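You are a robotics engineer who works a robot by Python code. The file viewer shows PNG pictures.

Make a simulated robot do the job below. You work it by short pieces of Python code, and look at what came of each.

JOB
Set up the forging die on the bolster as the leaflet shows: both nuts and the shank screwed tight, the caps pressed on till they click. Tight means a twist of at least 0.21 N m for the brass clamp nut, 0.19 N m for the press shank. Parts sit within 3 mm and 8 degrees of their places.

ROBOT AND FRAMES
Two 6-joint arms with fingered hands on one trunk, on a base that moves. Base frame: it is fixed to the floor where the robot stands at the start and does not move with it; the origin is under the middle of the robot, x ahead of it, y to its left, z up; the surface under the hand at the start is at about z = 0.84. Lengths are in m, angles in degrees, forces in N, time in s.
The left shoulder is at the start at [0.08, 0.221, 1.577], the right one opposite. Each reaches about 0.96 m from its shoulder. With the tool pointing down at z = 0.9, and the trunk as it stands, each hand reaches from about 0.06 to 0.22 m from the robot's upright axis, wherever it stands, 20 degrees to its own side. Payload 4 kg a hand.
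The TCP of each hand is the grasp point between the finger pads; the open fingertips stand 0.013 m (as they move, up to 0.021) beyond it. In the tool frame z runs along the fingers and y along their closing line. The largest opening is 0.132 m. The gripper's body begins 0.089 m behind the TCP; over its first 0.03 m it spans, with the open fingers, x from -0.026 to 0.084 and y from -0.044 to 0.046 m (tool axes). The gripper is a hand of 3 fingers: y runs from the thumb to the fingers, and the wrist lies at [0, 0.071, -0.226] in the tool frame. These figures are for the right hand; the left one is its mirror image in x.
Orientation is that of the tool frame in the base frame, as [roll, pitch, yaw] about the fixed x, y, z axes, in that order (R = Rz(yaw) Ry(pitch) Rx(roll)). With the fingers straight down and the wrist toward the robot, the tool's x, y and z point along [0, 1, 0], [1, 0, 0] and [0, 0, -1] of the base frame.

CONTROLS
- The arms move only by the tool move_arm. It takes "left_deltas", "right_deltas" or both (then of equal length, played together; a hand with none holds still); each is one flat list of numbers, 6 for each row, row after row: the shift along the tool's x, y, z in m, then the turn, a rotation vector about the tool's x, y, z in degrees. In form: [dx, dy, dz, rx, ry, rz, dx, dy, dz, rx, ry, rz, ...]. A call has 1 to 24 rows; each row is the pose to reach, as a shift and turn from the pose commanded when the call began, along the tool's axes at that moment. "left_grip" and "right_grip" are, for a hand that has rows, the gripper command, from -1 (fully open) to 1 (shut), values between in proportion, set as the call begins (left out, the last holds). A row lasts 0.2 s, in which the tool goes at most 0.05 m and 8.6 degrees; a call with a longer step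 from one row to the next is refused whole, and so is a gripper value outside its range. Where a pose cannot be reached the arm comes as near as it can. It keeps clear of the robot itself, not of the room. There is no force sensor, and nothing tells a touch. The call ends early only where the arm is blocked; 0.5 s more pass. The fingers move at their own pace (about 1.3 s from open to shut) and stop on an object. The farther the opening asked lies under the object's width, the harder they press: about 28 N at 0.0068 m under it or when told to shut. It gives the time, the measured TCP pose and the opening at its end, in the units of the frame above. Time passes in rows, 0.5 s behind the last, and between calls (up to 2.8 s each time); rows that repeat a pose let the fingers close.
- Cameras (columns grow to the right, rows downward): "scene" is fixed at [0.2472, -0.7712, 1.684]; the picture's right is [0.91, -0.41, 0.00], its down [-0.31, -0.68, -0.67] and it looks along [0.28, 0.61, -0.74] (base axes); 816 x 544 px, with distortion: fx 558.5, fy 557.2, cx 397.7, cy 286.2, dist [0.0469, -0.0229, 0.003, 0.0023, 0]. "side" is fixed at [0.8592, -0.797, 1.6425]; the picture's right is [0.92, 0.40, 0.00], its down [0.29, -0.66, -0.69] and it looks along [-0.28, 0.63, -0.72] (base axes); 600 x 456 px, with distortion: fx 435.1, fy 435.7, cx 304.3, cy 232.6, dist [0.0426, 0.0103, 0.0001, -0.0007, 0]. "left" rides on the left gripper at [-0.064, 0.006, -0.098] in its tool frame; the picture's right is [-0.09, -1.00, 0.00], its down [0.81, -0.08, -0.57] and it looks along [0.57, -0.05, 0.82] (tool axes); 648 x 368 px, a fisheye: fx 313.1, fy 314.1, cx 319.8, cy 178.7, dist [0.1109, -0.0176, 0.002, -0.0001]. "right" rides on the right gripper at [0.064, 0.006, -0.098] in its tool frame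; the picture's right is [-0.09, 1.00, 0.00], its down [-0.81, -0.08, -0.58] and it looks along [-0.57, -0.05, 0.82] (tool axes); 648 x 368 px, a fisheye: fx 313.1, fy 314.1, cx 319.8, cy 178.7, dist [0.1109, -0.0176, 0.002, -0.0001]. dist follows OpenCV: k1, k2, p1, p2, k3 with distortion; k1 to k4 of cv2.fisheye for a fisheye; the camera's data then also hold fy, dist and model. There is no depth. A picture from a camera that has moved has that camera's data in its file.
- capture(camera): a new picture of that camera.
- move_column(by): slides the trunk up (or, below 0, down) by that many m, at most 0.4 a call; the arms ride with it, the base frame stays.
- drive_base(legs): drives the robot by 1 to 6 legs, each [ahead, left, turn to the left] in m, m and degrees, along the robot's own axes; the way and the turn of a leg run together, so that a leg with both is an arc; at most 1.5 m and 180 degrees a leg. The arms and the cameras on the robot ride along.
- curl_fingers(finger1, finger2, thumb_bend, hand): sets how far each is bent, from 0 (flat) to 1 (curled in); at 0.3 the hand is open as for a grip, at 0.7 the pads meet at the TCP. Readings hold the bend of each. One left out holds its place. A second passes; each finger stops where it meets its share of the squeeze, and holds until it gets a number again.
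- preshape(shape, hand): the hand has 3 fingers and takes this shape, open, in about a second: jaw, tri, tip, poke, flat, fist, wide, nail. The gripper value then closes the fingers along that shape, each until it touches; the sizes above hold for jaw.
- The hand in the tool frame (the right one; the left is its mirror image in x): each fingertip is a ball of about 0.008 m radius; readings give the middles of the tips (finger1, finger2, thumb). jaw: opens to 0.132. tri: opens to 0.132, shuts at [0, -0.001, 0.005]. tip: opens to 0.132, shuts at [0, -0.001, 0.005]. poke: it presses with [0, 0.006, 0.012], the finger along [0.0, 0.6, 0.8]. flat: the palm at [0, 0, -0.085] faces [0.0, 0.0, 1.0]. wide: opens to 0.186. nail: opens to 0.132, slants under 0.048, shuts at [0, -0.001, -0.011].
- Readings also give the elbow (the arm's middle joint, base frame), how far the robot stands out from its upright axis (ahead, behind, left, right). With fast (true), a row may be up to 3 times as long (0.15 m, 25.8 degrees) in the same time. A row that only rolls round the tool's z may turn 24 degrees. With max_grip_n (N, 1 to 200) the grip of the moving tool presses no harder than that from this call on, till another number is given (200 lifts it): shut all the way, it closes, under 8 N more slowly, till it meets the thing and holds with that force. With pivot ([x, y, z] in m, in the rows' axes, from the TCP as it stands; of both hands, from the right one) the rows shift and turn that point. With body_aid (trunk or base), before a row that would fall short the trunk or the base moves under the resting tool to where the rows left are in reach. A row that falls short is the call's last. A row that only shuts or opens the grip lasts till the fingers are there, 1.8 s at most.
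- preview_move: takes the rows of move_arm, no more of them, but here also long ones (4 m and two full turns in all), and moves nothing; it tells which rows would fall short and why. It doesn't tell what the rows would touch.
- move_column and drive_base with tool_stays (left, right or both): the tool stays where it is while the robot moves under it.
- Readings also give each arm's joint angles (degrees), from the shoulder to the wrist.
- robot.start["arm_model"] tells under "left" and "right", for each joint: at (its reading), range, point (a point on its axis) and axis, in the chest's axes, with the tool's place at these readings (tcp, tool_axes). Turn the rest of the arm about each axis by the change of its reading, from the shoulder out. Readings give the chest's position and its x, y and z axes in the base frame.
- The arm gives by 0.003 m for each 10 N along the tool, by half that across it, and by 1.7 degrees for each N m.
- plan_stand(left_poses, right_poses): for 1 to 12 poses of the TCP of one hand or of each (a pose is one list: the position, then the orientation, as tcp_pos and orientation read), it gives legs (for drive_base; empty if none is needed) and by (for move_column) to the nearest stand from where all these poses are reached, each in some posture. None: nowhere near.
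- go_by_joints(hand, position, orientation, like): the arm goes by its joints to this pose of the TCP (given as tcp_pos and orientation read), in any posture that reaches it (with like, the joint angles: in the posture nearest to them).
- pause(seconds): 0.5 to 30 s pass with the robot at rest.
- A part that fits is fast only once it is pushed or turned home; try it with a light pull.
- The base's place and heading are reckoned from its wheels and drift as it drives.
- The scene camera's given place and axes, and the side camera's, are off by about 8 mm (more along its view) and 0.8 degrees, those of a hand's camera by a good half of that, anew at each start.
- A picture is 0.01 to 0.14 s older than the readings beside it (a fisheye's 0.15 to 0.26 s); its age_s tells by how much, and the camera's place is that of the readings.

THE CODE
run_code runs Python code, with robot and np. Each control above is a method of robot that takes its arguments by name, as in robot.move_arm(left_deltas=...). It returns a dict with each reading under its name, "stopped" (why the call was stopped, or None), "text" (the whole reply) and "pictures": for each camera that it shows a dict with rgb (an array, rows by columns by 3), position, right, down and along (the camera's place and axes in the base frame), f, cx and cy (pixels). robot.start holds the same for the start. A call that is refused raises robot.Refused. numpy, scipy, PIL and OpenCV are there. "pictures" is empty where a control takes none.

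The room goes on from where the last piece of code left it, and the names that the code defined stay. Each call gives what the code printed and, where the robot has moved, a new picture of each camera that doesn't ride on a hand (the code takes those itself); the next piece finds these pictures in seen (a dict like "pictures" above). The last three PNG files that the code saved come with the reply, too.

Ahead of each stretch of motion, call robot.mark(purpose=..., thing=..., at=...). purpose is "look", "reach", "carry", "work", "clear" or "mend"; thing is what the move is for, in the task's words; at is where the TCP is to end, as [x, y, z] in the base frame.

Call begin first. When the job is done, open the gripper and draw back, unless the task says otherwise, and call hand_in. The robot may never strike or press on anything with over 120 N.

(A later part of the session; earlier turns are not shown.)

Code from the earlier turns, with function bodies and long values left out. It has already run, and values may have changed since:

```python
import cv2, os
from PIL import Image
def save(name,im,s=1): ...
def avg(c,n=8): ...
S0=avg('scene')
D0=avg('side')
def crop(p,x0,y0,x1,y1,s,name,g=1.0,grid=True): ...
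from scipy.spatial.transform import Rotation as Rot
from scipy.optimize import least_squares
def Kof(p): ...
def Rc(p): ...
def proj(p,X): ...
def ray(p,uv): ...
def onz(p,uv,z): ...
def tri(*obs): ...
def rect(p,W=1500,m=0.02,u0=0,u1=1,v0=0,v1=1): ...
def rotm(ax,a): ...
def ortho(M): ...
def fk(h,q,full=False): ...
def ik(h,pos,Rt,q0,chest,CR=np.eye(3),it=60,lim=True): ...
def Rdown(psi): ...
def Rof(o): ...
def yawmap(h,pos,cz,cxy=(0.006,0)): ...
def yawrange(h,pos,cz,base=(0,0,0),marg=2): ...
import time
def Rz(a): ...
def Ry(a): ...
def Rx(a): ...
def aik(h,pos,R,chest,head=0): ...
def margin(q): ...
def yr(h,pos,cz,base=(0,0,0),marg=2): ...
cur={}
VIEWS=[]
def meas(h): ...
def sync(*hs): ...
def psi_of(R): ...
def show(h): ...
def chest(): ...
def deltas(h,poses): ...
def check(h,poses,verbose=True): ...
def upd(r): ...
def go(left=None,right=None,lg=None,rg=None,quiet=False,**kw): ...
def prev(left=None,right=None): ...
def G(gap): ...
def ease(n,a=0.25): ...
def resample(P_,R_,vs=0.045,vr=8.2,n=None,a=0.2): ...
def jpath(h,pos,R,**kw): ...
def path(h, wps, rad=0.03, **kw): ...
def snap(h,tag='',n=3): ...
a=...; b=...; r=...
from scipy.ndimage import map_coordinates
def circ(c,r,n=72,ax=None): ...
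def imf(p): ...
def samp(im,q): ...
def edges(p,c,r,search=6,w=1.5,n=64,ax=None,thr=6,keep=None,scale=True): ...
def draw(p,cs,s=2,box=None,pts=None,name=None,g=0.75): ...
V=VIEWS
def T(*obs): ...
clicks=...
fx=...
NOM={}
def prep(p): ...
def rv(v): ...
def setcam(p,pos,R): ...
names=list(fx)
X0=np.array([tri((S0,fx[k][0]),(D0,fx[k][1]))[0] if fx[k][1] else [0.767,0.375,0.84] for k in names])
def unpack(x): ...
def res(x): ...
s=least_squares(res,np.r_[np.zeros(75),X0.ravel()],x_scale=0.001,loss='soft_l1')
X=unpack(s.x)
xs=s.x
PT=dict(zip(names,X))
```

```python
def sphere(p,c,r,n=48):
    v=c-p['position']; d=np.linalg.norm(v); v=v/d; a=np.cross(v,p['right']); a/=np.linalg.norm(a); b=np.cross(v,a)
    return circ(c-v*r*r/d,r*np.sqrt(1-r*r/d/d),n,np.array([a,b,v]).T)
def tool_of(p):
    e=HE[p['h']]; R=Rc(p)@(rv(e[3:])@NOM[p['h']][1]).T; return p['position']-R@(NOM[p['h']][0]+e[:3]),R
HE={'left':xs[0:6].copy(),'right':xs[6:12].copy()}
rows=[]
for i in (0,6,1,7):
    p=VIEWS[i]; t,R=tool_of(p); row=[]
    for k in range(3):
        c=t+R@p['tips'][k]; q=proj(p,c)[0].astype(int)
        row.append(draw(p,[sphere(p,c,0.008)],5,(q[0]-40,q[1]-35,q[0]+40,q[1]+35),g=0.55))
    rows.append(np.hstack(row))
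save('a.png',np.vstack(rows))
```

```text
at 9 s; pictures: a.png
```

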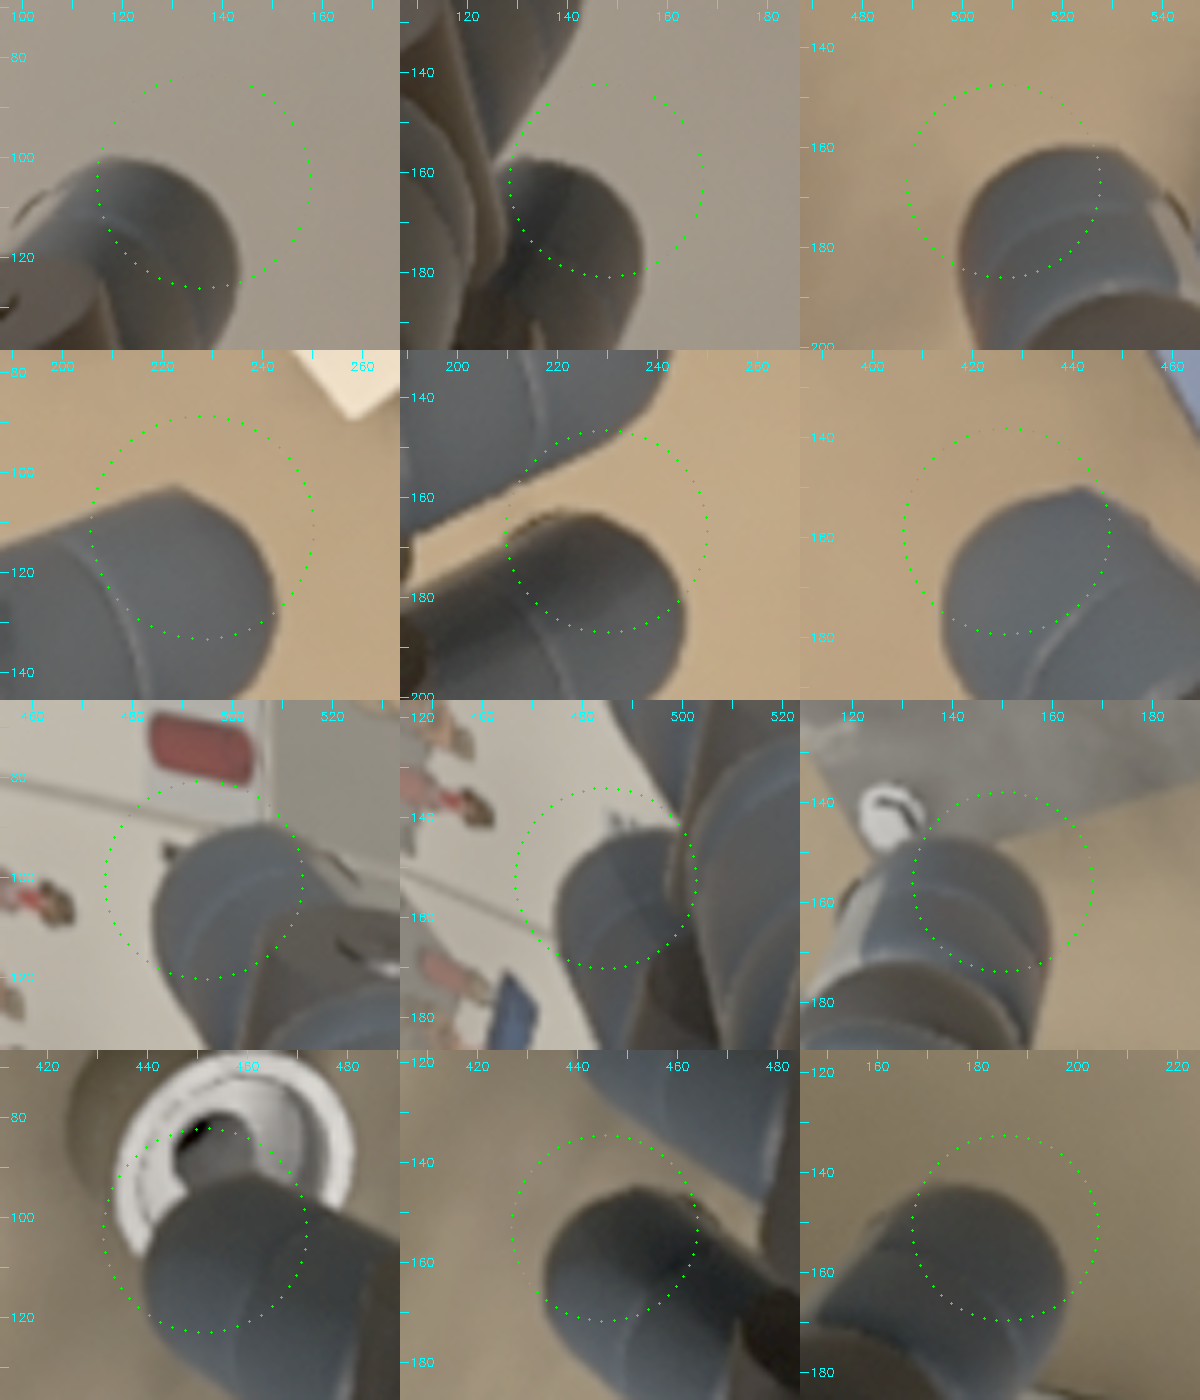

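```python
def arc(p,c,r,a0,a1,w=4,n=14):
    im=imf(p); a=np.radians(np.linspace(a0,a1,n)); N=np.c_[np.cos(a),np.sin(a)]; q=np.array(c)+r*N
    s=np.arange(-w,w+.01,0.1); Q=q[:,None]+s[None,:,None]*N[:,None]
    d=np.linalg.norm(samp(im,Q+0.7*N[:,None])-samp(im,Q-0.7*N[:,None]),axis=-1); mx=d.max(1); k=d.argmax(1)
    wt=np.maximum(d-0.75*mx[:,None],0); so=(wt*s).sum(1)/wt.sum(1)
    return (q+so[:,None]*N)[(k>0)&(k<len(s)-1)&(mx>8)]
TIPOBS=[]
for i,k,c,r,a0,a1 in [(0,0,(121,123),23,-75,15),(0,1,(135,177),20,-75,15),(0,2,(521,181),21.5,-195,-105),(6,0,(219,127),24,-40,55),(6,1,(225,185),21,-40,55),(6,2,(436,175),22,-215,-115),
  (1,0,(506,109),22,-195,-105),(1,1,(494,161),19,-195,-105),(1,2,(140,167),19.5,-75,15),(3,0,(461,113),21.5,-205,-115),(7,1,(453,164),19.5,-205,-115),(7,2,(178,163),20,-65,25)]:
    TIPOBS.append((i,k,arc(VIEWS[i],c,r,a0,a1,2.5)))
def camn(p,uv): return ray(p,uv)@Rc(p)
TIPN=[(i,k,camn(VIEWS[i],e)) for i,k,e in TIPOBS]
def tipres(he,rt):
    r=[]
    for i,k,n in TIPN:
        p=VIEWS[i]; e=he[p['h']]; c=(rv(e[3:])@NOM[p['h']][1]).T@(p['tips'][k]-NOM[p['h']][0]-e[:3]); d=np.linalg.norm(c)
        r.append((np.arccos(n@c/d)-np.arcsin(rt/d))*d)
    return r
def res2(x):
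    return np.r_[res(x[:-1]),np.concatenate(tipres({'left':x[0:6],'right':x[6:12]},x[-1]))/0.0008,(x[-1]-0.008)/0.0004]
s=least_squares(res2,np.r_[xs,0.008],x_scale=0.001,loss='soft_l1'); xs=s.x[:-1]; X=unpack(xs)
print(s.cost,s.x[-1])
for i in range(4): print(xs[6*i:6*i+3]*1000,np.degrees(xs[6*i+3:6*i+6]))
print(xs[24:27]); print(np.round(xs[27:75].reshape(-1,6)*[1000,1000,1000,57,57,57],2))
HE={'left':xs[0:6].copy(),'right':xs[6:12].copy()}
print([np.round([a.mean()*1000,a.std()*1000],2) for a in tipres(HE,s.x[-1])])
PT=dict(zip(names,X))
for k in names: print(k,PT[k])
rows=[]
for i in (0,6,1,7):
    p=VIEWS[i]; t,R=tool_of(p); row=[]
    for k in range(3):
        c=t+R@p['tips'][k]; q=proj(p,c)[0].astype(int)
        row.append(draw(p,[sphere(p,c,0.008)],5,(q[0]-40,q[1]-35,q[0]+40,q[1]+35),g=0.55))
    rows.append(np.hstack(row))
save('a.png',np.vstack(rows))
```

```text
88.686722445193 0.007850889476978023
[ 7.2943  2.3635 10.9447] [-0.157  -0.3815  0.4649]
[-4.1072  2.1301 -1.1632] [ 0.0944 -0.3752  0.1368]
[ 3.6763  4.8897 -7.6435] [ 0.1442  0.3231 -0.7833]
[ 0.1887 -6.3988 -4.5012] [ 0.0613  0.1644 -0.087 ]
[ 0.0029 -0.0007 -0.0013]
[[-0.35  0.03 -0.39 -0.02 -0.02  0.03]
 [ 0.33 -0.19 -0.21 -0.01  0.02  0.01]
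 [ 0.    0.4  -0.26  0.06 -0.01 -0.01]
 [ 0.07 -0.2   0.09 -0.02 -0.03 -0.04]
 [-0.71 -0.45  0.05 -0.01  0.03  0.  ]
 [-2.84 -0.41 -0.39 -0.04  0.03 -0.05]
 [ 1.77  0.31  3.16 -0.02 -0.01  0.02]
 [ 0.48  0.71  0.96  0.03  0.    0.07]]
[array([-0.56,  0.34]), array([0.08, 0.34]), array([0.23, 0.21]), array([-0.08,  0.15]), array([0.47, 0.12]), array([-0.16,  0.26]), array([-0.1 ,  0.33]), array([0.37, 0.21]), array([0.03, 0.23]), array([-0.3,  0.1]), array([-0.07,  0.14]), array([0.02, 0.12])]
disk [ 0.8872 -0.3925  0.852 ]
ring [ 0.5406 -0.5367  0.8652]
die [ 0.6725 -0.4669  0.8659]
punch [ 0.594  -0.4416  0.8906]
nutR [ 0.4596 -0.4184  0.8524]
pil1 [ 0.6469 -0.2708  0.9669]
pil2 [ 0.6584 -0.3397  0.9664]
sprR [ 0.6266 -0.1882  0.8992]
washR [ 0.5198 -0.273   0.8436]
bushR [ 0.7525 -0.3665  0.8618]
holeR [ 0.4869 -0.1602  0.8655]
b1 [ 0.4319 -0.1986  0.8673]
b2 [ 0.5507 -0.1799  0.8678]
shank [0.4132 0.155  0.8908]
bushL [0.4094 0.2536 0.8616]
nutL [0.3966 0.4181 0.8538]
blk [0.4281 0.3723 0.8475]
ej [0.4729 0.3319 0.8901]
cap1 [0.5073 0.1237 0.8538]
cap2 [0.6338 0.4163 0.8563]
washL [0.5838 0.1426 0.8438]
sprL [0.5948 0.0157 0.8992]
plh [0.5704 0.2871 0.8558]
holeL [0.4593 0.0074 0.8655]
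holeC [ 0.4732 -0.0761  0.8656]
stud1 [ 0.428  -0.084   0.9299]
stud2 [ 0.5183 -0.0691  0.9292]
b3 [0.3954 0.0267 0.8689]
b4 [0.5132 0.0466 0.8678]
orC [0.7676 0.3461 0.8448]
at 9 s; pictures: a.png
```

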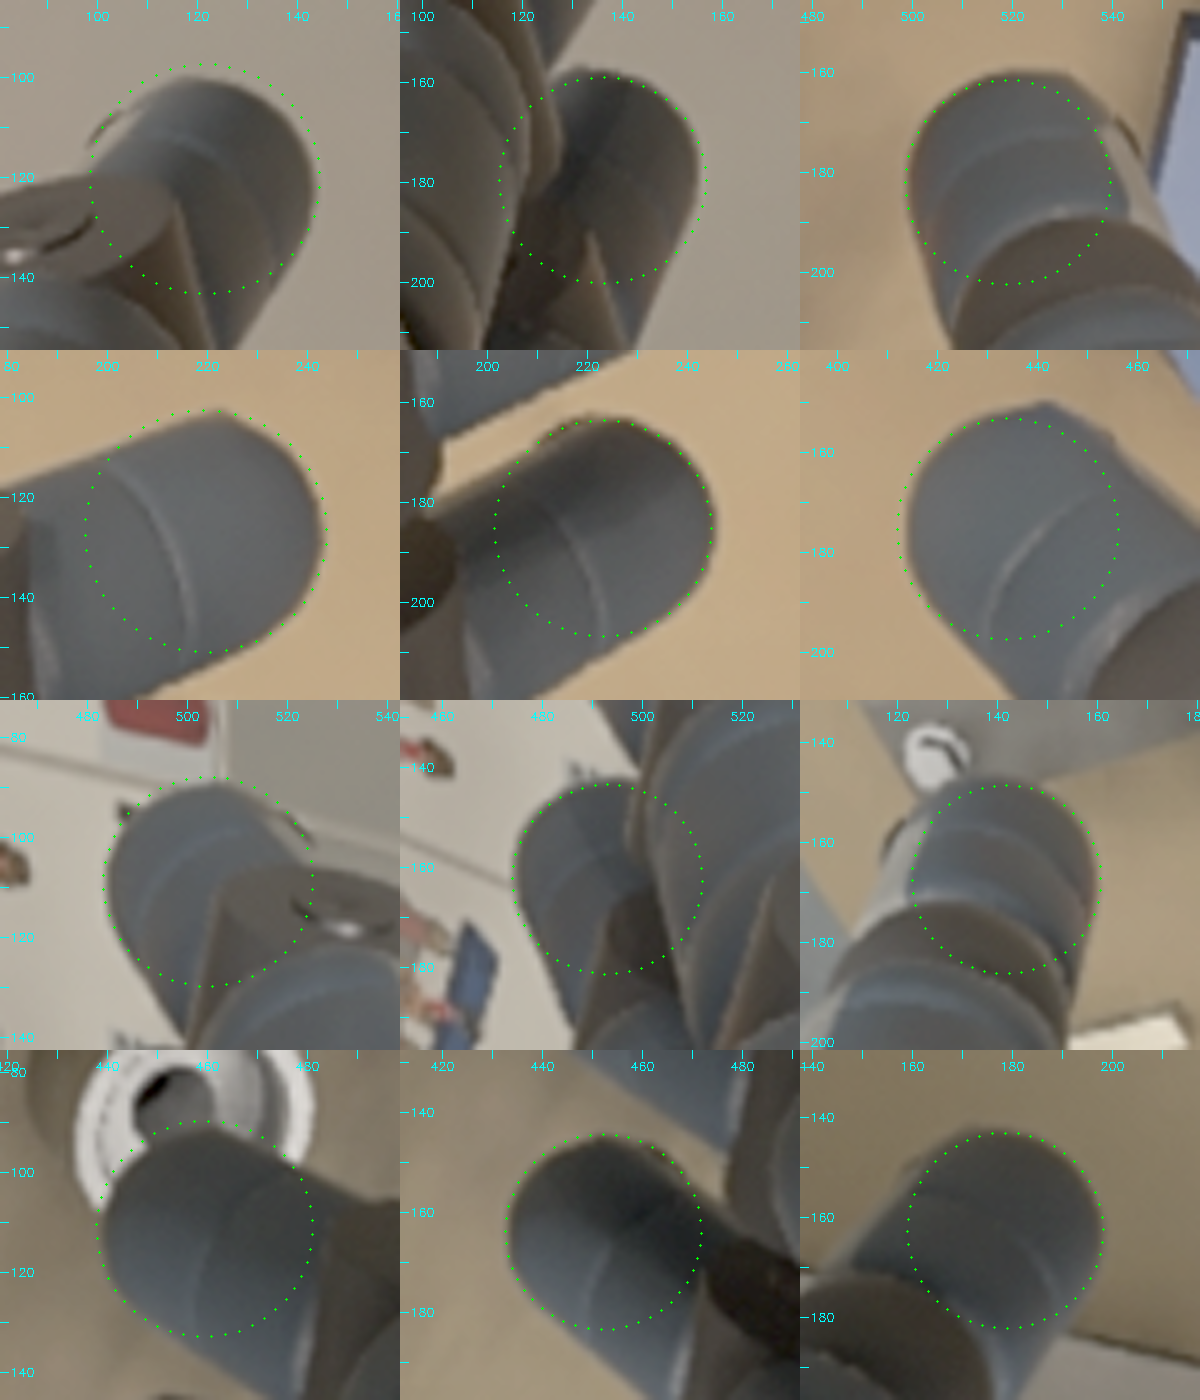

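```python
for h,i in (('left',6),('right',7)):
    r=robot.capture(camera=h); p=r['pictures'][h]; print(r['taken'],p['age_s'],p['position'],VIEWS[i]['pos0'])
    a=avg(h,4); g0=cv2.cvtColor(VIEWS[i]['rgb'],cv2.COLOR_RGB2GRAY).astype(np.float32)[:130,250:430]; g1=cv2.cvtColor(a['rgb'],cv2.COLOR_RGB2GRAY).astype(np.float32)[:130,250:430]
    print(cv2.phaseCorrelate(g0,g1), np.abs(p['rgb'].astype(int)-a['rgb']).mean())
a=snap('left','col2');b=snap('right','col2')
save('l.png',crop(a,140,0,540,260,4,None,.8)); save('r.png',crop(b,120,0,640,260,3,None,.7))
```

```text
0.242 [0.4968 0.4127 1.0643] [0.4968 0.4127 1.0643]
((-0.010141977173262262, 0.4915120760707481), 1.0056525742173685) 1.711588891125425
 0.243 [ 0.8054 -0.4908  1.0915] [ 0.8054 -0.4908  1.0915]
((-0.0030720457732087425, 0.514869882284799), 1.047819734110263) 4.6636613213455
at 9 s; pictures: l.png, r.png
```

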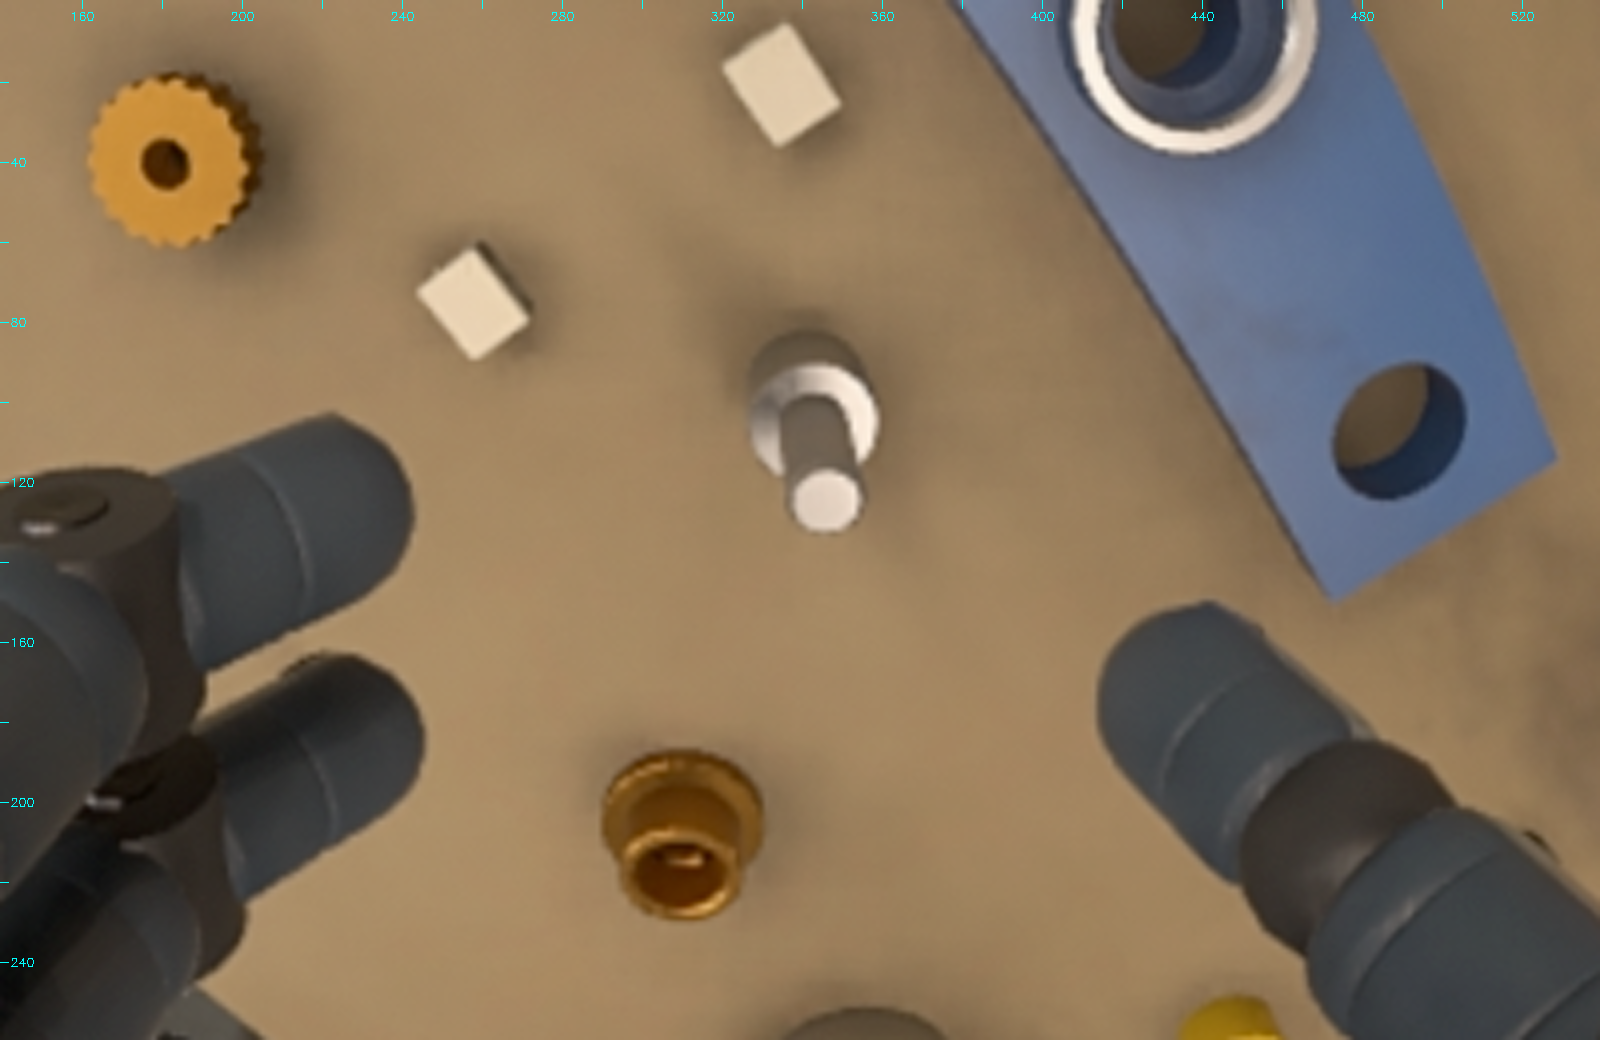

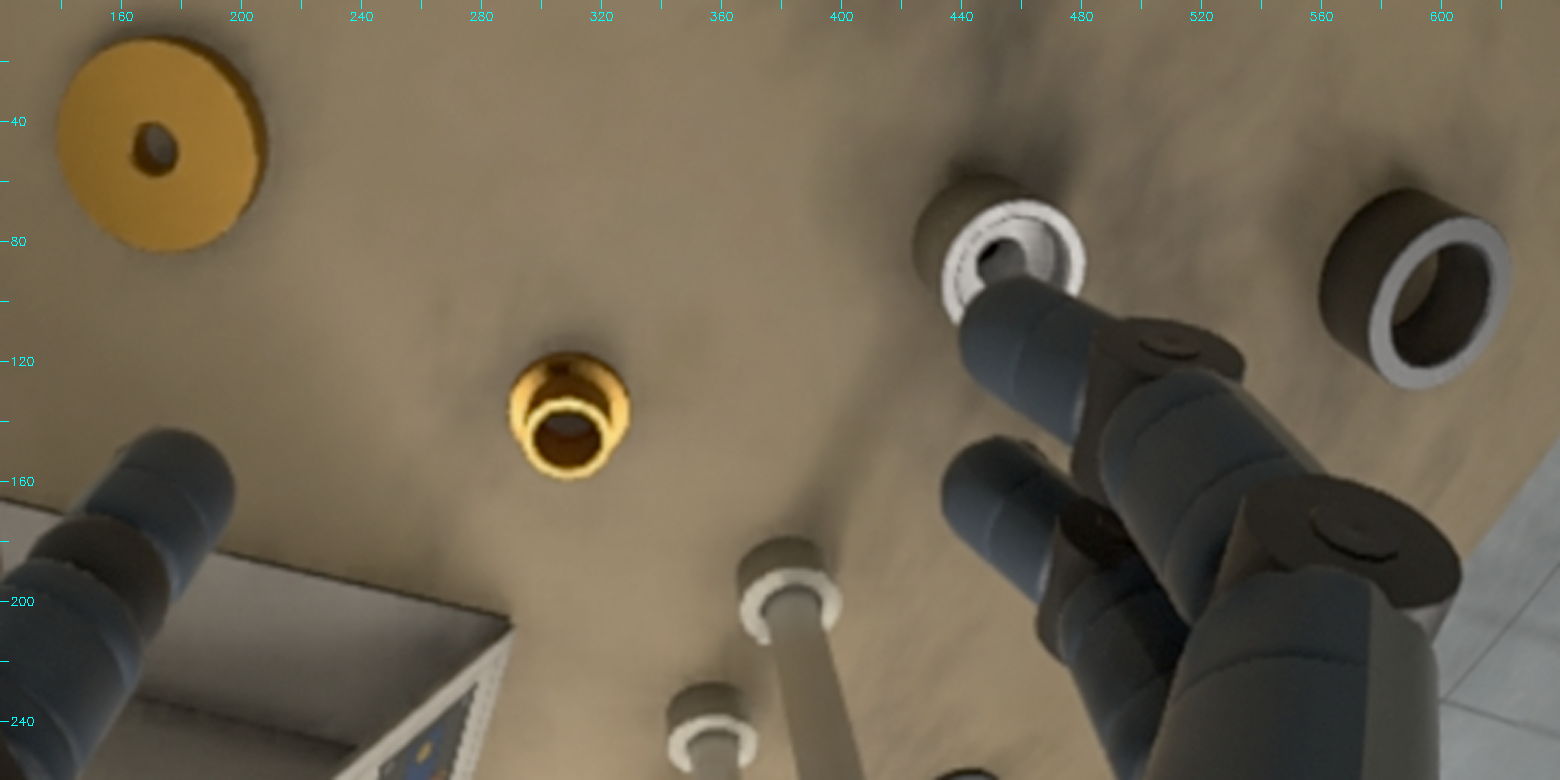

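```python
del VIEWS[8:]
def cfit(p,c,r,search=3,w=1.3,keep=None,fixr=False,scale=True,thr=6,n=64):
    c=np.array(c,float); r0=r
    for it in range(2):
        e=edges(p,c,r,search if it==0 else 0,w if it==0 else min(w,1.2),n=n,keep=keep,scale=scale and not fixr,thr=thr)
        if e is None or len(e)<10: return None
        Xe=onz(p,e,c[2])[:,:2]; px=np.linalg.norm(c-p['position'])/p['f']
        x0=np.r_[c[:2]+(Xe.mean(0)-c[:2])*(0 if (keep is not None or it) else 1),r]
        f=lambda x:(np.linalg.norm(Xe-x[:2],axis=1)-(r0 if fixr else x[2]))/px
        s=least_squares(f,x0,loss='soft_l1',f_scale=0.5,x_scale=px); s=least_squares(f,s.x,loss='cauchy',f_scale=0.3,x_scale=px)
        c[:2]=s.x[:2]; r=r0 if fixr else s.x[2]
    rr=f(s.x); inl=np.abs(rr)<0.6
    return dict(c=c,r=r,uv=proj(p,c)[0],rms=np.sqrt(np.mean(rr[inl]**2)) if inl.any() else 9,inl=inl.sum()/n,e=e)
def tile(p,f,size=200,extra=[],label=''):
    q=proj(p,circ(f['c'],f['r'])); m=q.mean(0); R=int(max(np.abs(q-m).max()*1.5,10)); s=max(1,int(np.ceil(size/(2*R))))
    H,W=p['rgb'].shape[:2]; x0=int(np.clip(m[0]-R,0,W-2*R)); y0=int(np.clip(m[1]-R,0,max(0,H-2*R)))
    im=crop(p,x0,y0,x0+2*R,y0+2*R,s,None,.7,grid=False); k=size/im.shape[1]; im=cv2.resize(im,(size,size),interpolation=cv2.INTER_AREA)
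    for cc in [(f['c'],f['r'])]+extra:
        for a in (proj(p,circ(cc[0],cc[1],32))-[x0,y0]+.5)*s*k-.5: cv2.circle(im,(int(round(a[0])),int(round(a[1]))),1 if size>250 else 0,(0,255,0),-1)
    cv2.putText(im,label,(2,12),0,0.42,(0,255,255),1); return im
def sheet(ts,name,nc=7):
    ts=list(ts)+[np.zeros_like(ts[0])]*((-len(ts))%nc); save(name,np.vstack([np.hstack(ts[i:i+nc]) for i in range(0,len(ts),nc)]))
RAD=dict(disk=.006,ring=.029,die=.021,punch=.012,nutR=.004,nutL=.004,pil1=.006,pil2=.006,sprR=.0145,sprL=.0145,washR=.016,washL=.016,bushR=.0105,bushL=.0105,holeR=.008,holeL=.008,holeC=.0105,shank=.0095,ej=.005,cap1=.012,cap2=.012,plh=.0115,orC=.018)
OBS={};ts=[]
for i in range(8):
    for k in clicks[i]:
        if k not in RAD: continue
        p=VIEWS[i]; c=onz(p,np.array(clicks[i][k])/2-.25,PT[k][2]); f=cfit(p,c,RAD[k],search=1.5)
        if f: ts.append(tile(p,f,160,label='%d %s %.1f %.2f'%(i,k,f['r']*2000,f['inl']))); OBS[(i,k)]=f
sheet(ts,'a.png',10)
```

```text
at 9 s; pictures: a.png
```

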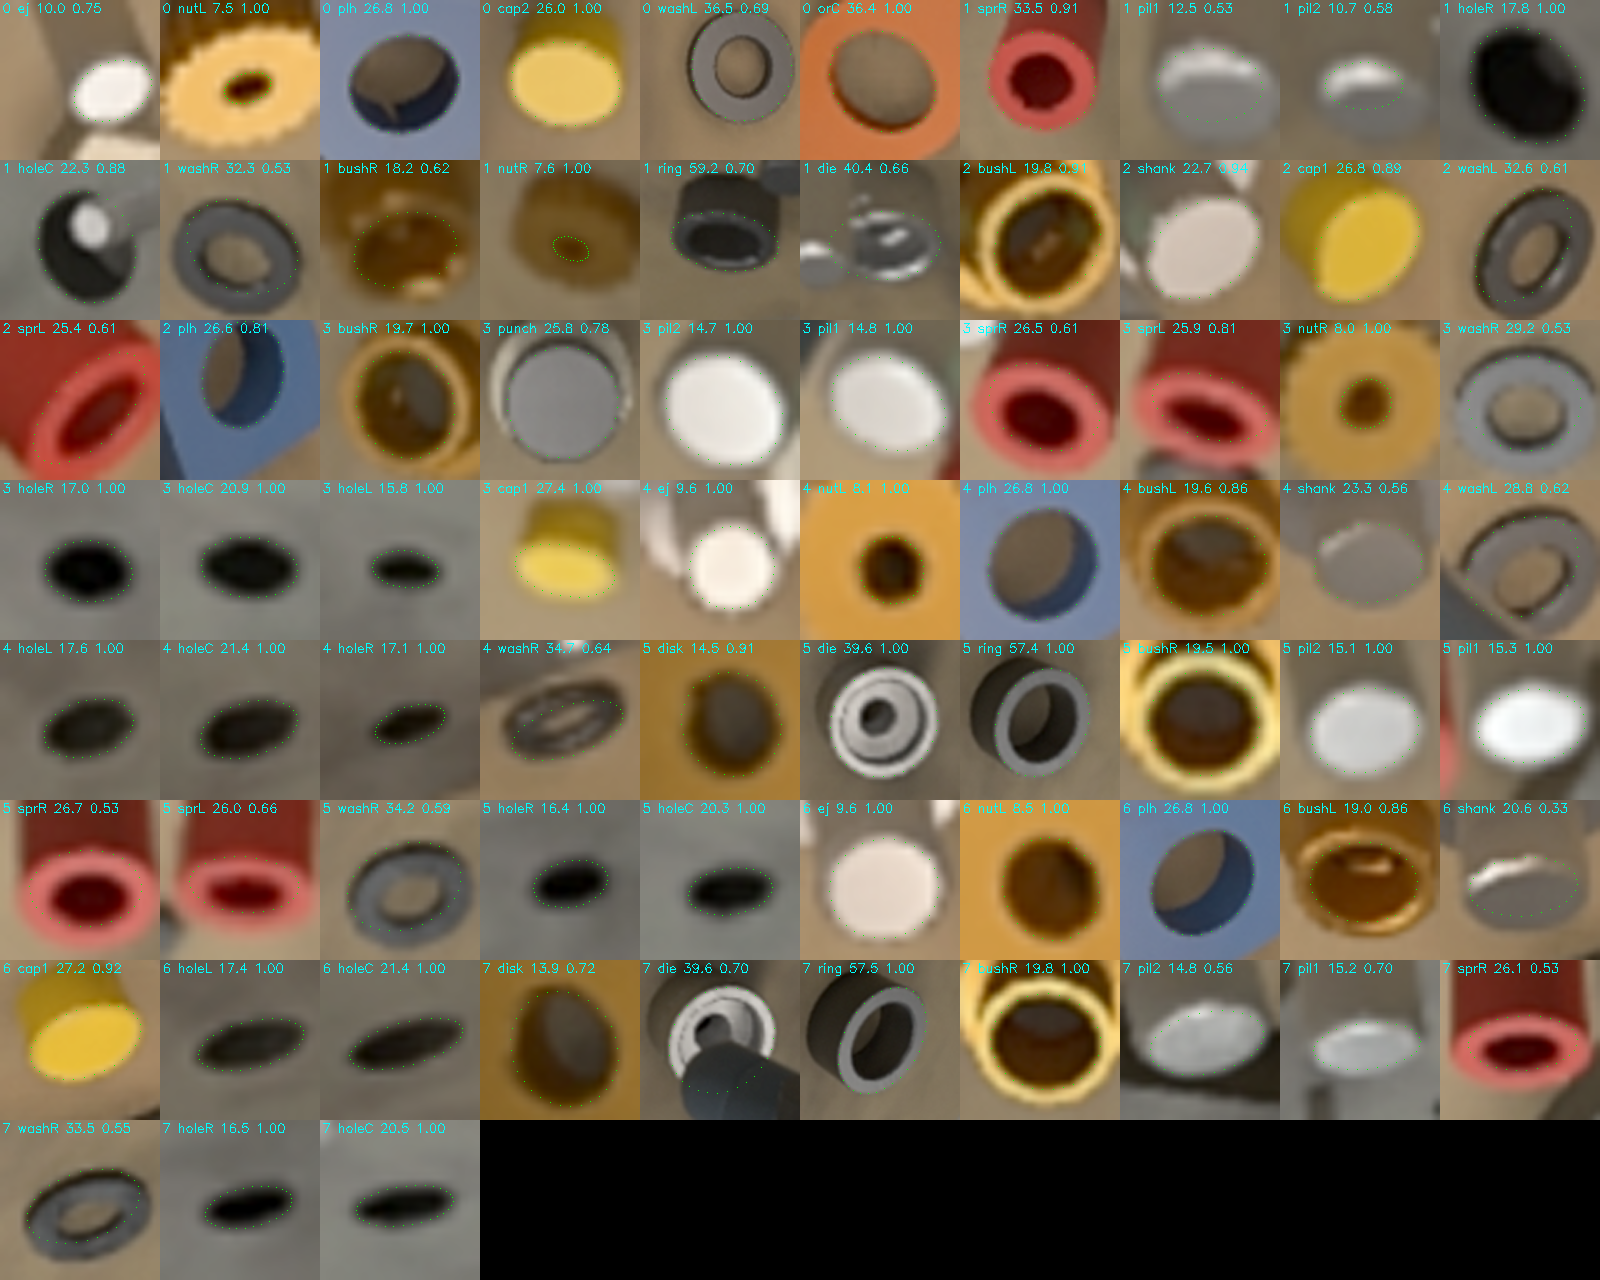

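```python
RAD.update(disk=.0068,ring=.0288,die=.0198,punch=.0128,pil1=.0075,pil2=.0075,sprR=.0095,sprL=.0095,washR=.018,washL=.018,bushR=.0098,bushL=.0098,holeR=.0086,holeL=.0086,holeC=.0106,shank=.0114,ej=.0048,cap1=.0134,cap2=.0134,plh=.0134,orC=.0182)
OB=[];ts=[]
for i in range(8):
    for k in clicks[i]:
        p=VIEWS[i]; uv=np.array(clicks[i][k])/2-.25; sg=0.7
        if k in RAD:
            f=cfit(p,onz(p,uv,PT[k][2]),RAD[k],search=1.0,scale=False)
            if f and f['inl']>0.75 and np.linalg.norm(f['uv']-uv)<1.3: uv=f['uv']; sg=0.2
            if f and k[:3] in('spr','was'): ts.append(tile(p,f,160,label='%d %s %.1f %.2f'%(i,k,f['r']*2000,f['inl'])))
        OB.append((i,k,uv,sg))
for j,(tag,p) in enumerate((('S',S0),('D',D0))):
    for k in names:
        if fx[k][j] is None: continue
        uv=np.array(fx[k][j]); sg=0.5
        if k in RAD:
            f=cfit(p,onz(p,uv,PT[k][2]),RAD[k],search=0.5,scale=False,w=1.0)
            if f and f['inl']>0.8 and np.linalg.norm(f['uv']-uv)<0.8: uv=f['uv']; sg=0.2
        OB.append((tag,k,uv,sg))
sheet(ts,'a.png',10)
FIX={'S':S0,'D':D0}; FX={'S':xs[12:18].copy(),'D':xs[18:24].copy()}; BO=xs[24:27].copy()
for i,p in enumerate(VIEWS[:8]): p['d']=xs[27+6*i:33+6*i].copy()
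VIEWS[4]['sg']=VIEWS[5]['sg']=[.003,.0007,.001,.002,.002,.002]; VIEWS[6]['sg']=VIEWS[7]['sg']=[.001,.0007,.003,.002,.002,.002]
ZREL=[('holeL','holeC'),('holeR','holeC'),('pil1','pil2'),('sprL','sprR'),('washL','washR'),('nutL','nutR'),('bushL','bushR'),('cap1','cap2'),('stud1','stud2')]
def place(p,he=None,bo=None,d=None):
    d=p.get('d',np.zeros(6)) if d is None else d; bo=BO if bo is None else bo; e=(he or HE)[p['h']]
    t=p['tm']+d[:3]; R=rv(d[3:])@p['Rm']
    if p['id']<4: B=rv([0,0,bo[2]]); t=B@t+[bo[0],bo[1],0]; R=B@R
    setcam(p,t+R@(NOM[p['h']][0]+e[:3]),R@rv(e[3:])@NOM[p['h']][1]); p['t']=t; p['Rt']=R
from scipy.sparse import lil_matrix
def BA(verbose=True):
    global BO
    vs=sorted({o[0] for o in OB if isinstance(o[0],int)}); ks=sorted({o[1] for o in OB}); ki={k:i for i,k in enumerate(ks)}
    grp={}
    for o in OB: grp.setdefault(o[0],[]).append(o)
    grp={v:(np.array([ki[o[1]] for o in g]),np.array([o[2] for o in g]),np.array([o[3] for o in g])) for v,g in grp.items()}
    n0=28; n1=n0+6*len(vs)
    x0=np.r_[HE['left'],HE['right'],FX['S'],FX['D'],BO,0.0079,np.concatenate([VIEWS[v].get('d',np.zeros(6)) for v in vs]),np.concatenate([PT[k] for k in ks])]
    sg=np.r_[([.006]*3+[.008]*3)*2,([.008]*3+[.014]*3)*2,.003,.003,.005,np.concatenate([VIEWS[v].get('sg',[.0005]*3+[.0013]*3) for v in vs])]
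    zr=[(ki[a],ki[b]) for a,b in ZREL if a in ki and b in ki]; Xp=x0[n1:].copy()
    def f(x,parts=False):
        he={'left':x[:6],'right':x[6:12]}; X=x[n1:].reshape(-1,3); r=[]
        for j,t in enumerate('SD'): d=x[12+6*j:18+6*j]; setcam(FIX[t],FIX[t]['pos0']+d[:3],rv(d[3:])@FIX[t]['Rc0'])
        for j,v in enumerate(vs): place(VIEWS[v],he,x[24:27],x[n0+6*j:n0+6*j+6])
        for v,(ii,uv,s) in grp.items(): r.append(((proj(FIX[v] if v in FIX else VIEWS[v],X[ii])-uv)/s[:,None]).ravel())
        if parts: return dict(zip(grp,r))
        return np.concatenate(r+[np.concatenate(tipres(he,x[27]))/0.001,[(x[27]-.008)/.0004],np.r_[x[:27],x[n0:n1]]/sg,[(X[a,2]-X[b,2])/.0002 for a,b in zr],(x[n1:]-Xp)/0.02])
    x=x0.copy(); S_=None
    for it in range(8):
        r=f(x); J=np.empty((len(r),len(x)))
        if it in(0,3):
            for i in range(len(x)): y=x.copy(); y[i]+=1e-6; J[:,i]=(f(y)-r)/1e-6
            J0=J
        w=1/np.sqrt(1+(r/2)**2); H=(J0.T*w)@J0; x-=np.linalg.solve(H,(J0.T*w)@r)
    r=f(x); sd=np.sqrt(np.diag(np.linalg.inv(H)))
    HE['left'],HE['right'],FX['S'],FX['D'],BO=x[:6],x[6:12],x[12:18],x[18:24],x[24:27]
    for j,v in enumerate(vs): VIEWS[v]['d']=x[n0+6*j:n0+6*j+6]
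    for k in ks: PT[k]=x[n1+3*ki[k]:n1+3*ki[k]+3]; SD[k]=sd[n1+3*ki[k]:n1+3*ki[k]+3]
    for p in VIEWS: place(p)
    u=np.array([1000]*3+[57.3]*3)
    print('rms',r.std(),'HE',np.round(x[:6]*u,2),np.round(x[6:12]*u,2),'sd',np.round(sd[:12]*np.r_[u,u],2))
    if verbose:
        pr=f(x,True)
        for v in vs[-verbose if verbose>1 else 0:]: print(v,VIEWS[v]['h'][0],VIEWS[v]['tag'],np.round(VIEWS[v]['d']*u,2),'rms %.1f'%pr[v].std(),[ks[grp[v][0][i//2]] for i in np.where(np.abs(pr[v])>3)[0]])
SD={}
t0=time.time();BA();print(time.time()-t0,BO)
for k in names: print(k,PT[k],np.round(SD[k]*1000,2))
```

```text
rms 0.523577974895047 HE [ 7.68  2.61 10.91 -0.03 -0.55  0.47] [-4.1   2.09 -1.17  0.07 -0.39  0.16] sd [0.39 0.27 0.47 0.09 0.1  0.07 0.31 0.25 0.5  0.07 0.07 0.07]
0 l start [-0.23  0.08 -0.32 -0.03 -0.03  0.01] rms 0.4 []
1 r start [ 0.4  -0.23  0.16 -0.08  0.03 -0.01] rms 0.8 []
2 l pre [-0.21  0.13 -0.27  0.03 -0.03 -0.05] rms 0.5 []
3 r pre [ 0.12 -0.    0.05 -0.06  0.01 -0.02] rms 0.4 []
4 l drv [-2.19 -0.71  1.12 -0.02 -0.01  0.04] rms 0.7 []
5 r drv [-4.66 -0.44 -0.05 -0.04 -0.1  -0.08] rms 0.5 []
6 l col [ 0.83  0.58  4.75 -0.04  0.06  0.07] rms 0.7 []
7 r col [-0.28  0.65  1.63 -0.    0.06  0.09] rms 1.1 ['die']
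0.2675609588623047 [ 0.0021 -0.0011 -0.0006]
disk [ 0.8866 -0.3915  0.8517] [0.9  0.73 1.43]
ring [ 0.5394 -0.5367  0.8677] [0.92 0.63 0.77]
die [ 0.6716 -0.4666  0.8679] [0.83 0.56 0.78]
punch [ 0.5932 -0.4414  0.8921] [0.84 0.61 1.51]
nutR [ 0.4593 -0.419   0.8551] [0.88 0.59 0.77]
pil1 [ 0.6461 -0.2708  0.9679] [0.74 0.5  0.59]
pil2 [ 0.6575 -0.3398  0.9679] [0.76 0.5  0.61]
sprR [ 0.6258 -0.1884  0.9002] [0.72 0.5  0.65]
washR [ 0.5193 -0.273   0.846 ] [0.78 0.54 0.72]
bushR [ 0.7515 -0.3657  0.8625] [0.77 0.52 0.66]
holeR [ 0.4863 -0.1606  0.8662] [0.76 0.56 0.71]
b1 [ 0.4313 -0.1986  0.8683] [0.96 0.81 1.06]
b2 [ 0.5501 -0.18    0.8688] [0.86 0.73 0.95]
shank [0.4123 0.1538 0.8922] [0.79 0.61 0.65]
bushL [0.4085 0.2536 0.8625] [0.82 0.56 0.66]
nutL [0.3956 0.4184 0.8552] [0.94 0.61 0.77]
blk [0.4273 0.3725 0.8487] [0.98 0.67 1.25]
ej [0.472  0.3317 0.891 ] [0.82 0.53 0.72]
cap1 [0.507  0.1232 0.8559] [0.78 0.56 0.69]
cap2 [0.6324 0.4179 0.8559] [0.9  0.79 0.72]
washL [0.5827 0.1423 0.846 ] [0.79 0.54 0.71]
sprL [0.5943 0.0158 0.9001] [0.75 0.58 0.66]
plh [0.5697 0.2868 0.8572] [0.81 0.5  0.66]
holeL [0.4586 0.0071 0.8661] [0.76 0.61 0.69]
holeC [ 0.4726 -0.0767  0.8662] [0.76 0.59 0.7 ]
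stud1 [ 0.4273 -0.084   0.9303] [1.01 0.82 0.89]
stud2 [ 0.5178 -0.0693  0.9303] [0.93 0.75 0.89]
b3 [0.3947 0.027  0.8697] [1.01 1.13 1.11]
b4 [0.5124 0.0469 0.8689] [0.87 0.91 0.88]
orC [0.7661 0.3443 0.8479] [0.98 1.26 1.65]
at 9 s; pictures: a.png
```

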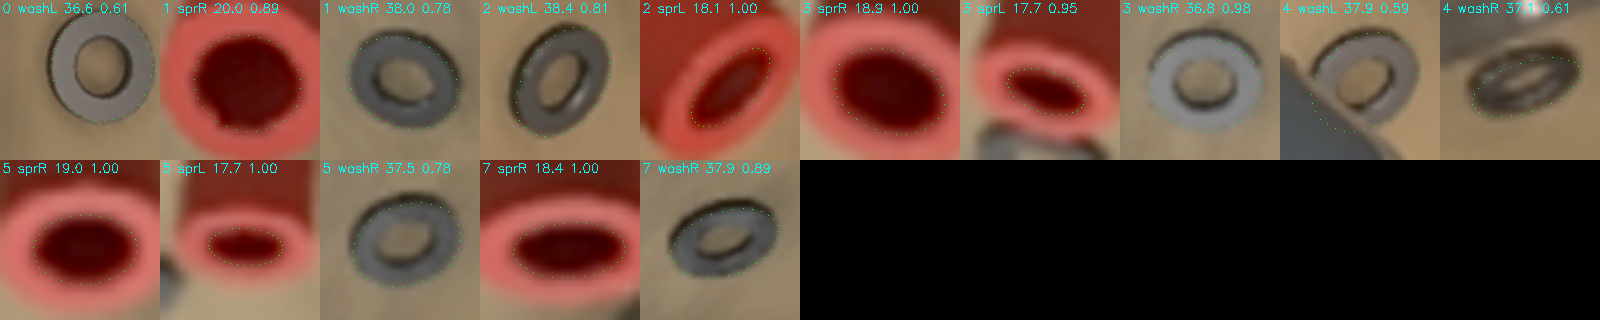

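```python
def yc(r): return -0.0005+((r+.008)-np.sqrt(max((r+.008)**2-.012**2,0)))/2
def zscan(p,xy,r,zs,keep=None):
    out=[]
    for z in zs:
        f=cfit(p,[*xy,z],r,search=0,w=1.5,keep=keep)
        if f: out.append((z,*(f['c'][:2]-xy)*1000,f['r']*2000,f['inl']))
    return np.array(out)
def zof(p,uv,xy):
    v=ray(p,uv)[0]; d=np.array(xy)-p['position'][:2]; t=d@v[:2]/(v[:2]@v[:2]); return p['position'][2]+t*v[2]
p=VIEWS[6]
f=cfit(p,[*PT['ej'][:2],0.861],0.0105,search=3); print(f['c'],f['r'],f['inl'],zof(p,f['uv'],PT['ej'][:2]))
ts=[tile(p,f,400,extra=[([*PT['ej'][:2],0.842],0.0105),(PT['ej'],0.005)])]
p=VIEWS[7]
f=cfit(p,PT['disk'],0.029,search=3); print(f['c'],f['r'],f['inl']); ts.append(tile(p,f,400,extra=[([*f['c'][:2],0.842],f['r'])]))
f=cfit(p,PT['ring'],0.0215,search=2); print(f['c'],f['r'],f['inl']); ts.append(tile(p,f,400,extra=[([*f['c'][:2],0.842],0.029)]))
p=VIEWS[6]
f=cfit(p,PT['nutL'],0.0145,search=2); print(f['c'],f['r'],f['inl']); ts.append(tile(p,f,400,extra=[([*f['c'][:2],0.842],f['r'])]))
sheet(ts,'a.png',4)
def ease(n,a=0.25):
    t=np.linspace(0,1,1001); v=np.minimum(1,np.minimum(t/a+0.3,(1-t)/(a*1.3)+0.02)); s=np.cumsum(v); s=(s-s[0])/(s[-1]-s[0])
    return np.interp(np.arange(1,n+1)/n,t,s)
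def gp(xy,r,psi,z):
    y=Rdown(psi)[:,1]; return (xy[0]-yc(r)*y[0],xy[1]-yc(r)*y[1],z,psi)
def elbows(h,poses):
    c,hd=chest(); return np.array([c+Rz(hd)@fk(h,q,True)[2][3] for q in [aik(h,p,R,c,hd) for p,R in poses] if q is not None])
for h in ('left','right'):
    p=VIEWS[6 if h=='left' else 7]; cur[h]=(p['tm'].copy(),p['Rm'].copy())
g=gp(PT['ej'],0.005,150,0.888)
pl=path('left',[(g[0],g[1],0.925,150),g],vs=0.02)
g=gp(PT['disk'],0.029,200,0.875)
pr=path('right',[(g[0],g[1],0.92,200),g],vs=0.035)
check('left',pl);check('right',pr);print(elbows('left',pl)[-1],elbows('right',pr)[-1]); prev(pl,pr)
print(yr('right',[*PT['disk'][:2],0.853],1.456,(0.178,0,0)))
```

```text
[0.472  0.3319 0.861 ] 0.010530356948939707 0.734375 0.8604245495742936
[ 0.8862 -0.3913  0.8517] 0.028536973450922588 0.96875
[ 0.5389 -0.5363  0.8677] 0.021177945235411725 0.875
[0.3957 0.4182 0.8552] 0.013515150241355153 0.734375
left rows 6 min margin 13.6 at 0 step 0.017 0.0 jump 3
right rows 7 min margin 30.0 at 0 step 0.031 2.7 jump 9
[0.1644 0.13   1.1025] [ 0.5062 -0.3077  1.1867]
left hand would fall short: row 2, 3, 4, 5, 6, 7 (row 2: the arm would meet the robot's body; short by 0.018 m and 0.0 degrees; the last pose is in reach with the trunk moved by -0.1 m; with body_aid the robot looks for a place from which the rows are in reach)
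left fingertips at the last pose, as now bent (base frame): [[0.448, 0.36, 0.883], [0.436, 0.339, 0.883], [0.509, 0.311, 0.884]]
right fingertips at the last pose, as now bent (base frame): [[0.84, -0.421, 0.869], [0.832, -0.398, 0.869], [0.941, -0.371, 0.87]]
110-155 175-220
at 9 s; pictures: scene, side, a.png
```

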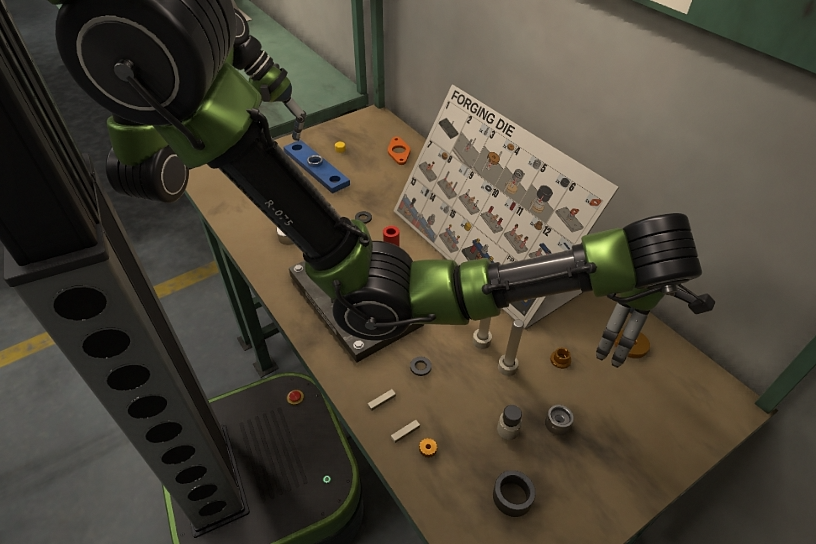

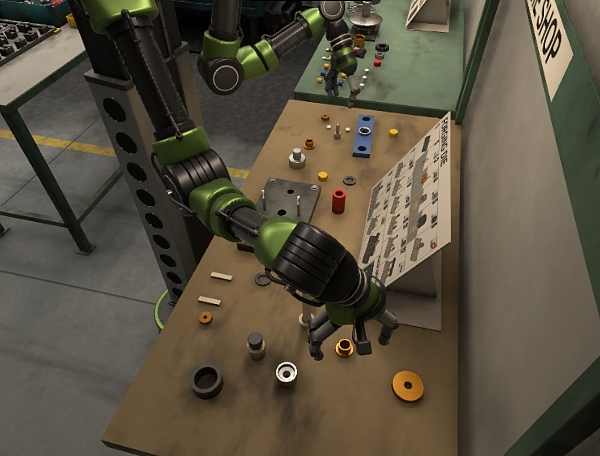

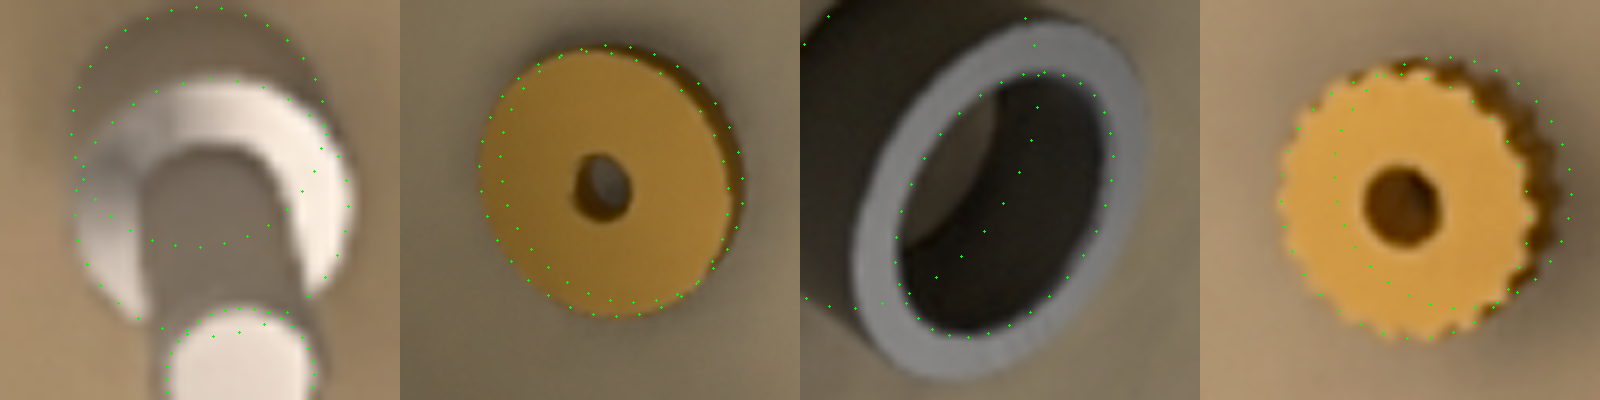

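```python
def probe(h,x,y,z,psi):
    ps=path(h,[(x,y,z,psi)],vs=0.05,vr=15,a=0.01)[-24:]
    t=robot.preview_move(**{h+'_deltas':deltas(h,ps)})['text'].split('\n')[0]
    q=aik(h,[x,y,z],Rdown(psi),*chest())
    print(h,(x,y,z,psi),'m %.0f'%margin(q),q if q is None else np.round(q),elbows(h,ps[-1:]),len(ps),t[:150])
for psi in (120,130,140,160,170,180,190,200): probe('left',0.472,0.332,0.888,psi)
for x,y in ((0.48,0.332),(0.49,0.332),(0.472,0.31),(0.472,0.29),(0.41,0.25),(0.412,0.154),(0.4,0.42)): probe('left',x,y,0.888,150)
```

```text
left (0.472, 0.332, 0.888, 120) m 8 [  44.  -20.    0.  120.   41. -107.   86.] [[0.1922 0.1537 1.0914]] 3 every row is in reach
left (0.472, 0.332, 0.888, 130) m 15 [  45.  -22.    0.  121.   41. -100.   93.] [[0.184  0.1444 1.0947]] 2 every row is in reach
left (0.472, 0.332, 0.888, 140) m 22 [ 45. -24.   0. 123.  40. -93. 100.] [[0.175  0.1356 1.0986]] 2 left hand would fall short: row 1, 2 (row 1: the arm would meet the robot's body; short by 0.02 m and 2.0 degrees; the last pose is in reach with the 
left (0.472, 0.332, 0.888, 160) m 22 [ 43. -28.   0. 125.  36. -79. 116.] [[0.1549 0.1221 1.1072]] 2 left hand would fall short: row 1, 2 (row 1: the arm would meet the robot's body; short by 0.032 m and 4.0 degrees; no clear posture reaches the last 
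left (0.472, 0.332, 0.888, 170) m 21 [ 41. -30.   0. 126.  32. -72. 126.] [[0.1439 0.1189 1.1116]] 2 left hand would fall short: row 1, 2 (row 1: the arm would meet the robot's body; short by 0.034 m and 8.0 degrees; no clear posture reaches the last 
left (0.472, 0.332, 0.888, 180) m 20 [ 38. -31.   0. 127.  26. -65. 137.] [[0.1325 0.119  1.1155]] 3 left hand would fall short: row 1, 2, 3 (row 1: the arm would meet the robot's body; short by 0.022 m and 8.0 degrees; no clear posture reaches the la
left (0.472, 0.332, 0.888, 190) m 19 [ 35. -32.   0. 128.  18. -59. 151.] [[0.1217 0.1228 1.1185]] 3 left hand would fall short: row 1, 2, 3 (row 1: the arm would meet the robot's body; short by 0.023 m and 12.0 degrees; no clear posture reaches the l
left (0.472, 0.332, 0.888, 200) m 5 [ 31. -33.   0. 128.   9. -56. 167.] [[0.1123 0.1303 1.1204]] 4 left hand would fall short: row 1, 2, 3, 4 (row 1: the arm would meet the robot's body; short by 0.017 m and 10.0 degrees; no clear posture reaches th
left (0.48, 0.332, 0.888, 150) m 24 [ 43. -25.   0. 123.  38. -86. 109.] [[0.1674 0.1343 1.1007]] 2 left hand would fall short: row 1, 2 (row 1: the arm would meet the robot's body; short by 0.026 m and 0.0 degrees; the last pose is in reach with the
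left (0.49, 0.332, 0.888, 150) m 24 [ 41. -24.   0. 123.  38. -85. 110.] [[0.1707 0.1421 1.0982]] 2 left hand would fall short: row 1, 2 (row 1: the arm would meet the robot's body; short by 0.017 m and 0.0 degrees; the last pose is in reach with the
left (0.472, 0.31, 0.888, 150) m 21 [ 40. -28.   0. 126.  37. -83. 110.] [[0.147  0.1262 1.1085]] 2 left hand would fall short: row 1, 2 (row 1: the arm would meet the robot's body; short by 0.036 m and 0.0 degrees; no clear posture reaches the last 
left (0.472, 0.29, 0.888, 150) m 20 [ 35. -30.   0. 127.  36. -79. 114.] [[0.1298 0.1287 1.1138]] 3 left hand would fall short: row 1, 2, 3 (row 1: the arm would meet the robot's body; short by 0.027 m and 0.0 degrees; no clear posture reaches the la
left (0.41, 0.25, 0.888, 150) m 15 [ 36. -43.   0. 132.  38. -74. 108.] [[0.0745 0.0838 1.1561]] 3 left hand would fall short: row 1, 2, 3 (row 1: the arm would meet the robot's body; short by 0.043 m and 0.0 degrees; no clear posture reaches the la
left (0.412, 0.154, 0.888, 150) m 9 [-17. -46.   0. 133.  11. -48. 163.] [[0.0274 0.2903 1.1671]] 5 left hand would fall short: row 1, 2, 3, 4, 5 (row 1: the arm would meet the robot's body; short by 0.039 m and 0.0 degrees; another posture of the ar
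left (0.4, 0.42, 0.888, 150) m 10 [  71.  -20.    0.  120.   41. -105.   88.] [[0.2286 0.1308 1.0915]] 3 every row is in reach
at 9 s; pictures: scene, side
```

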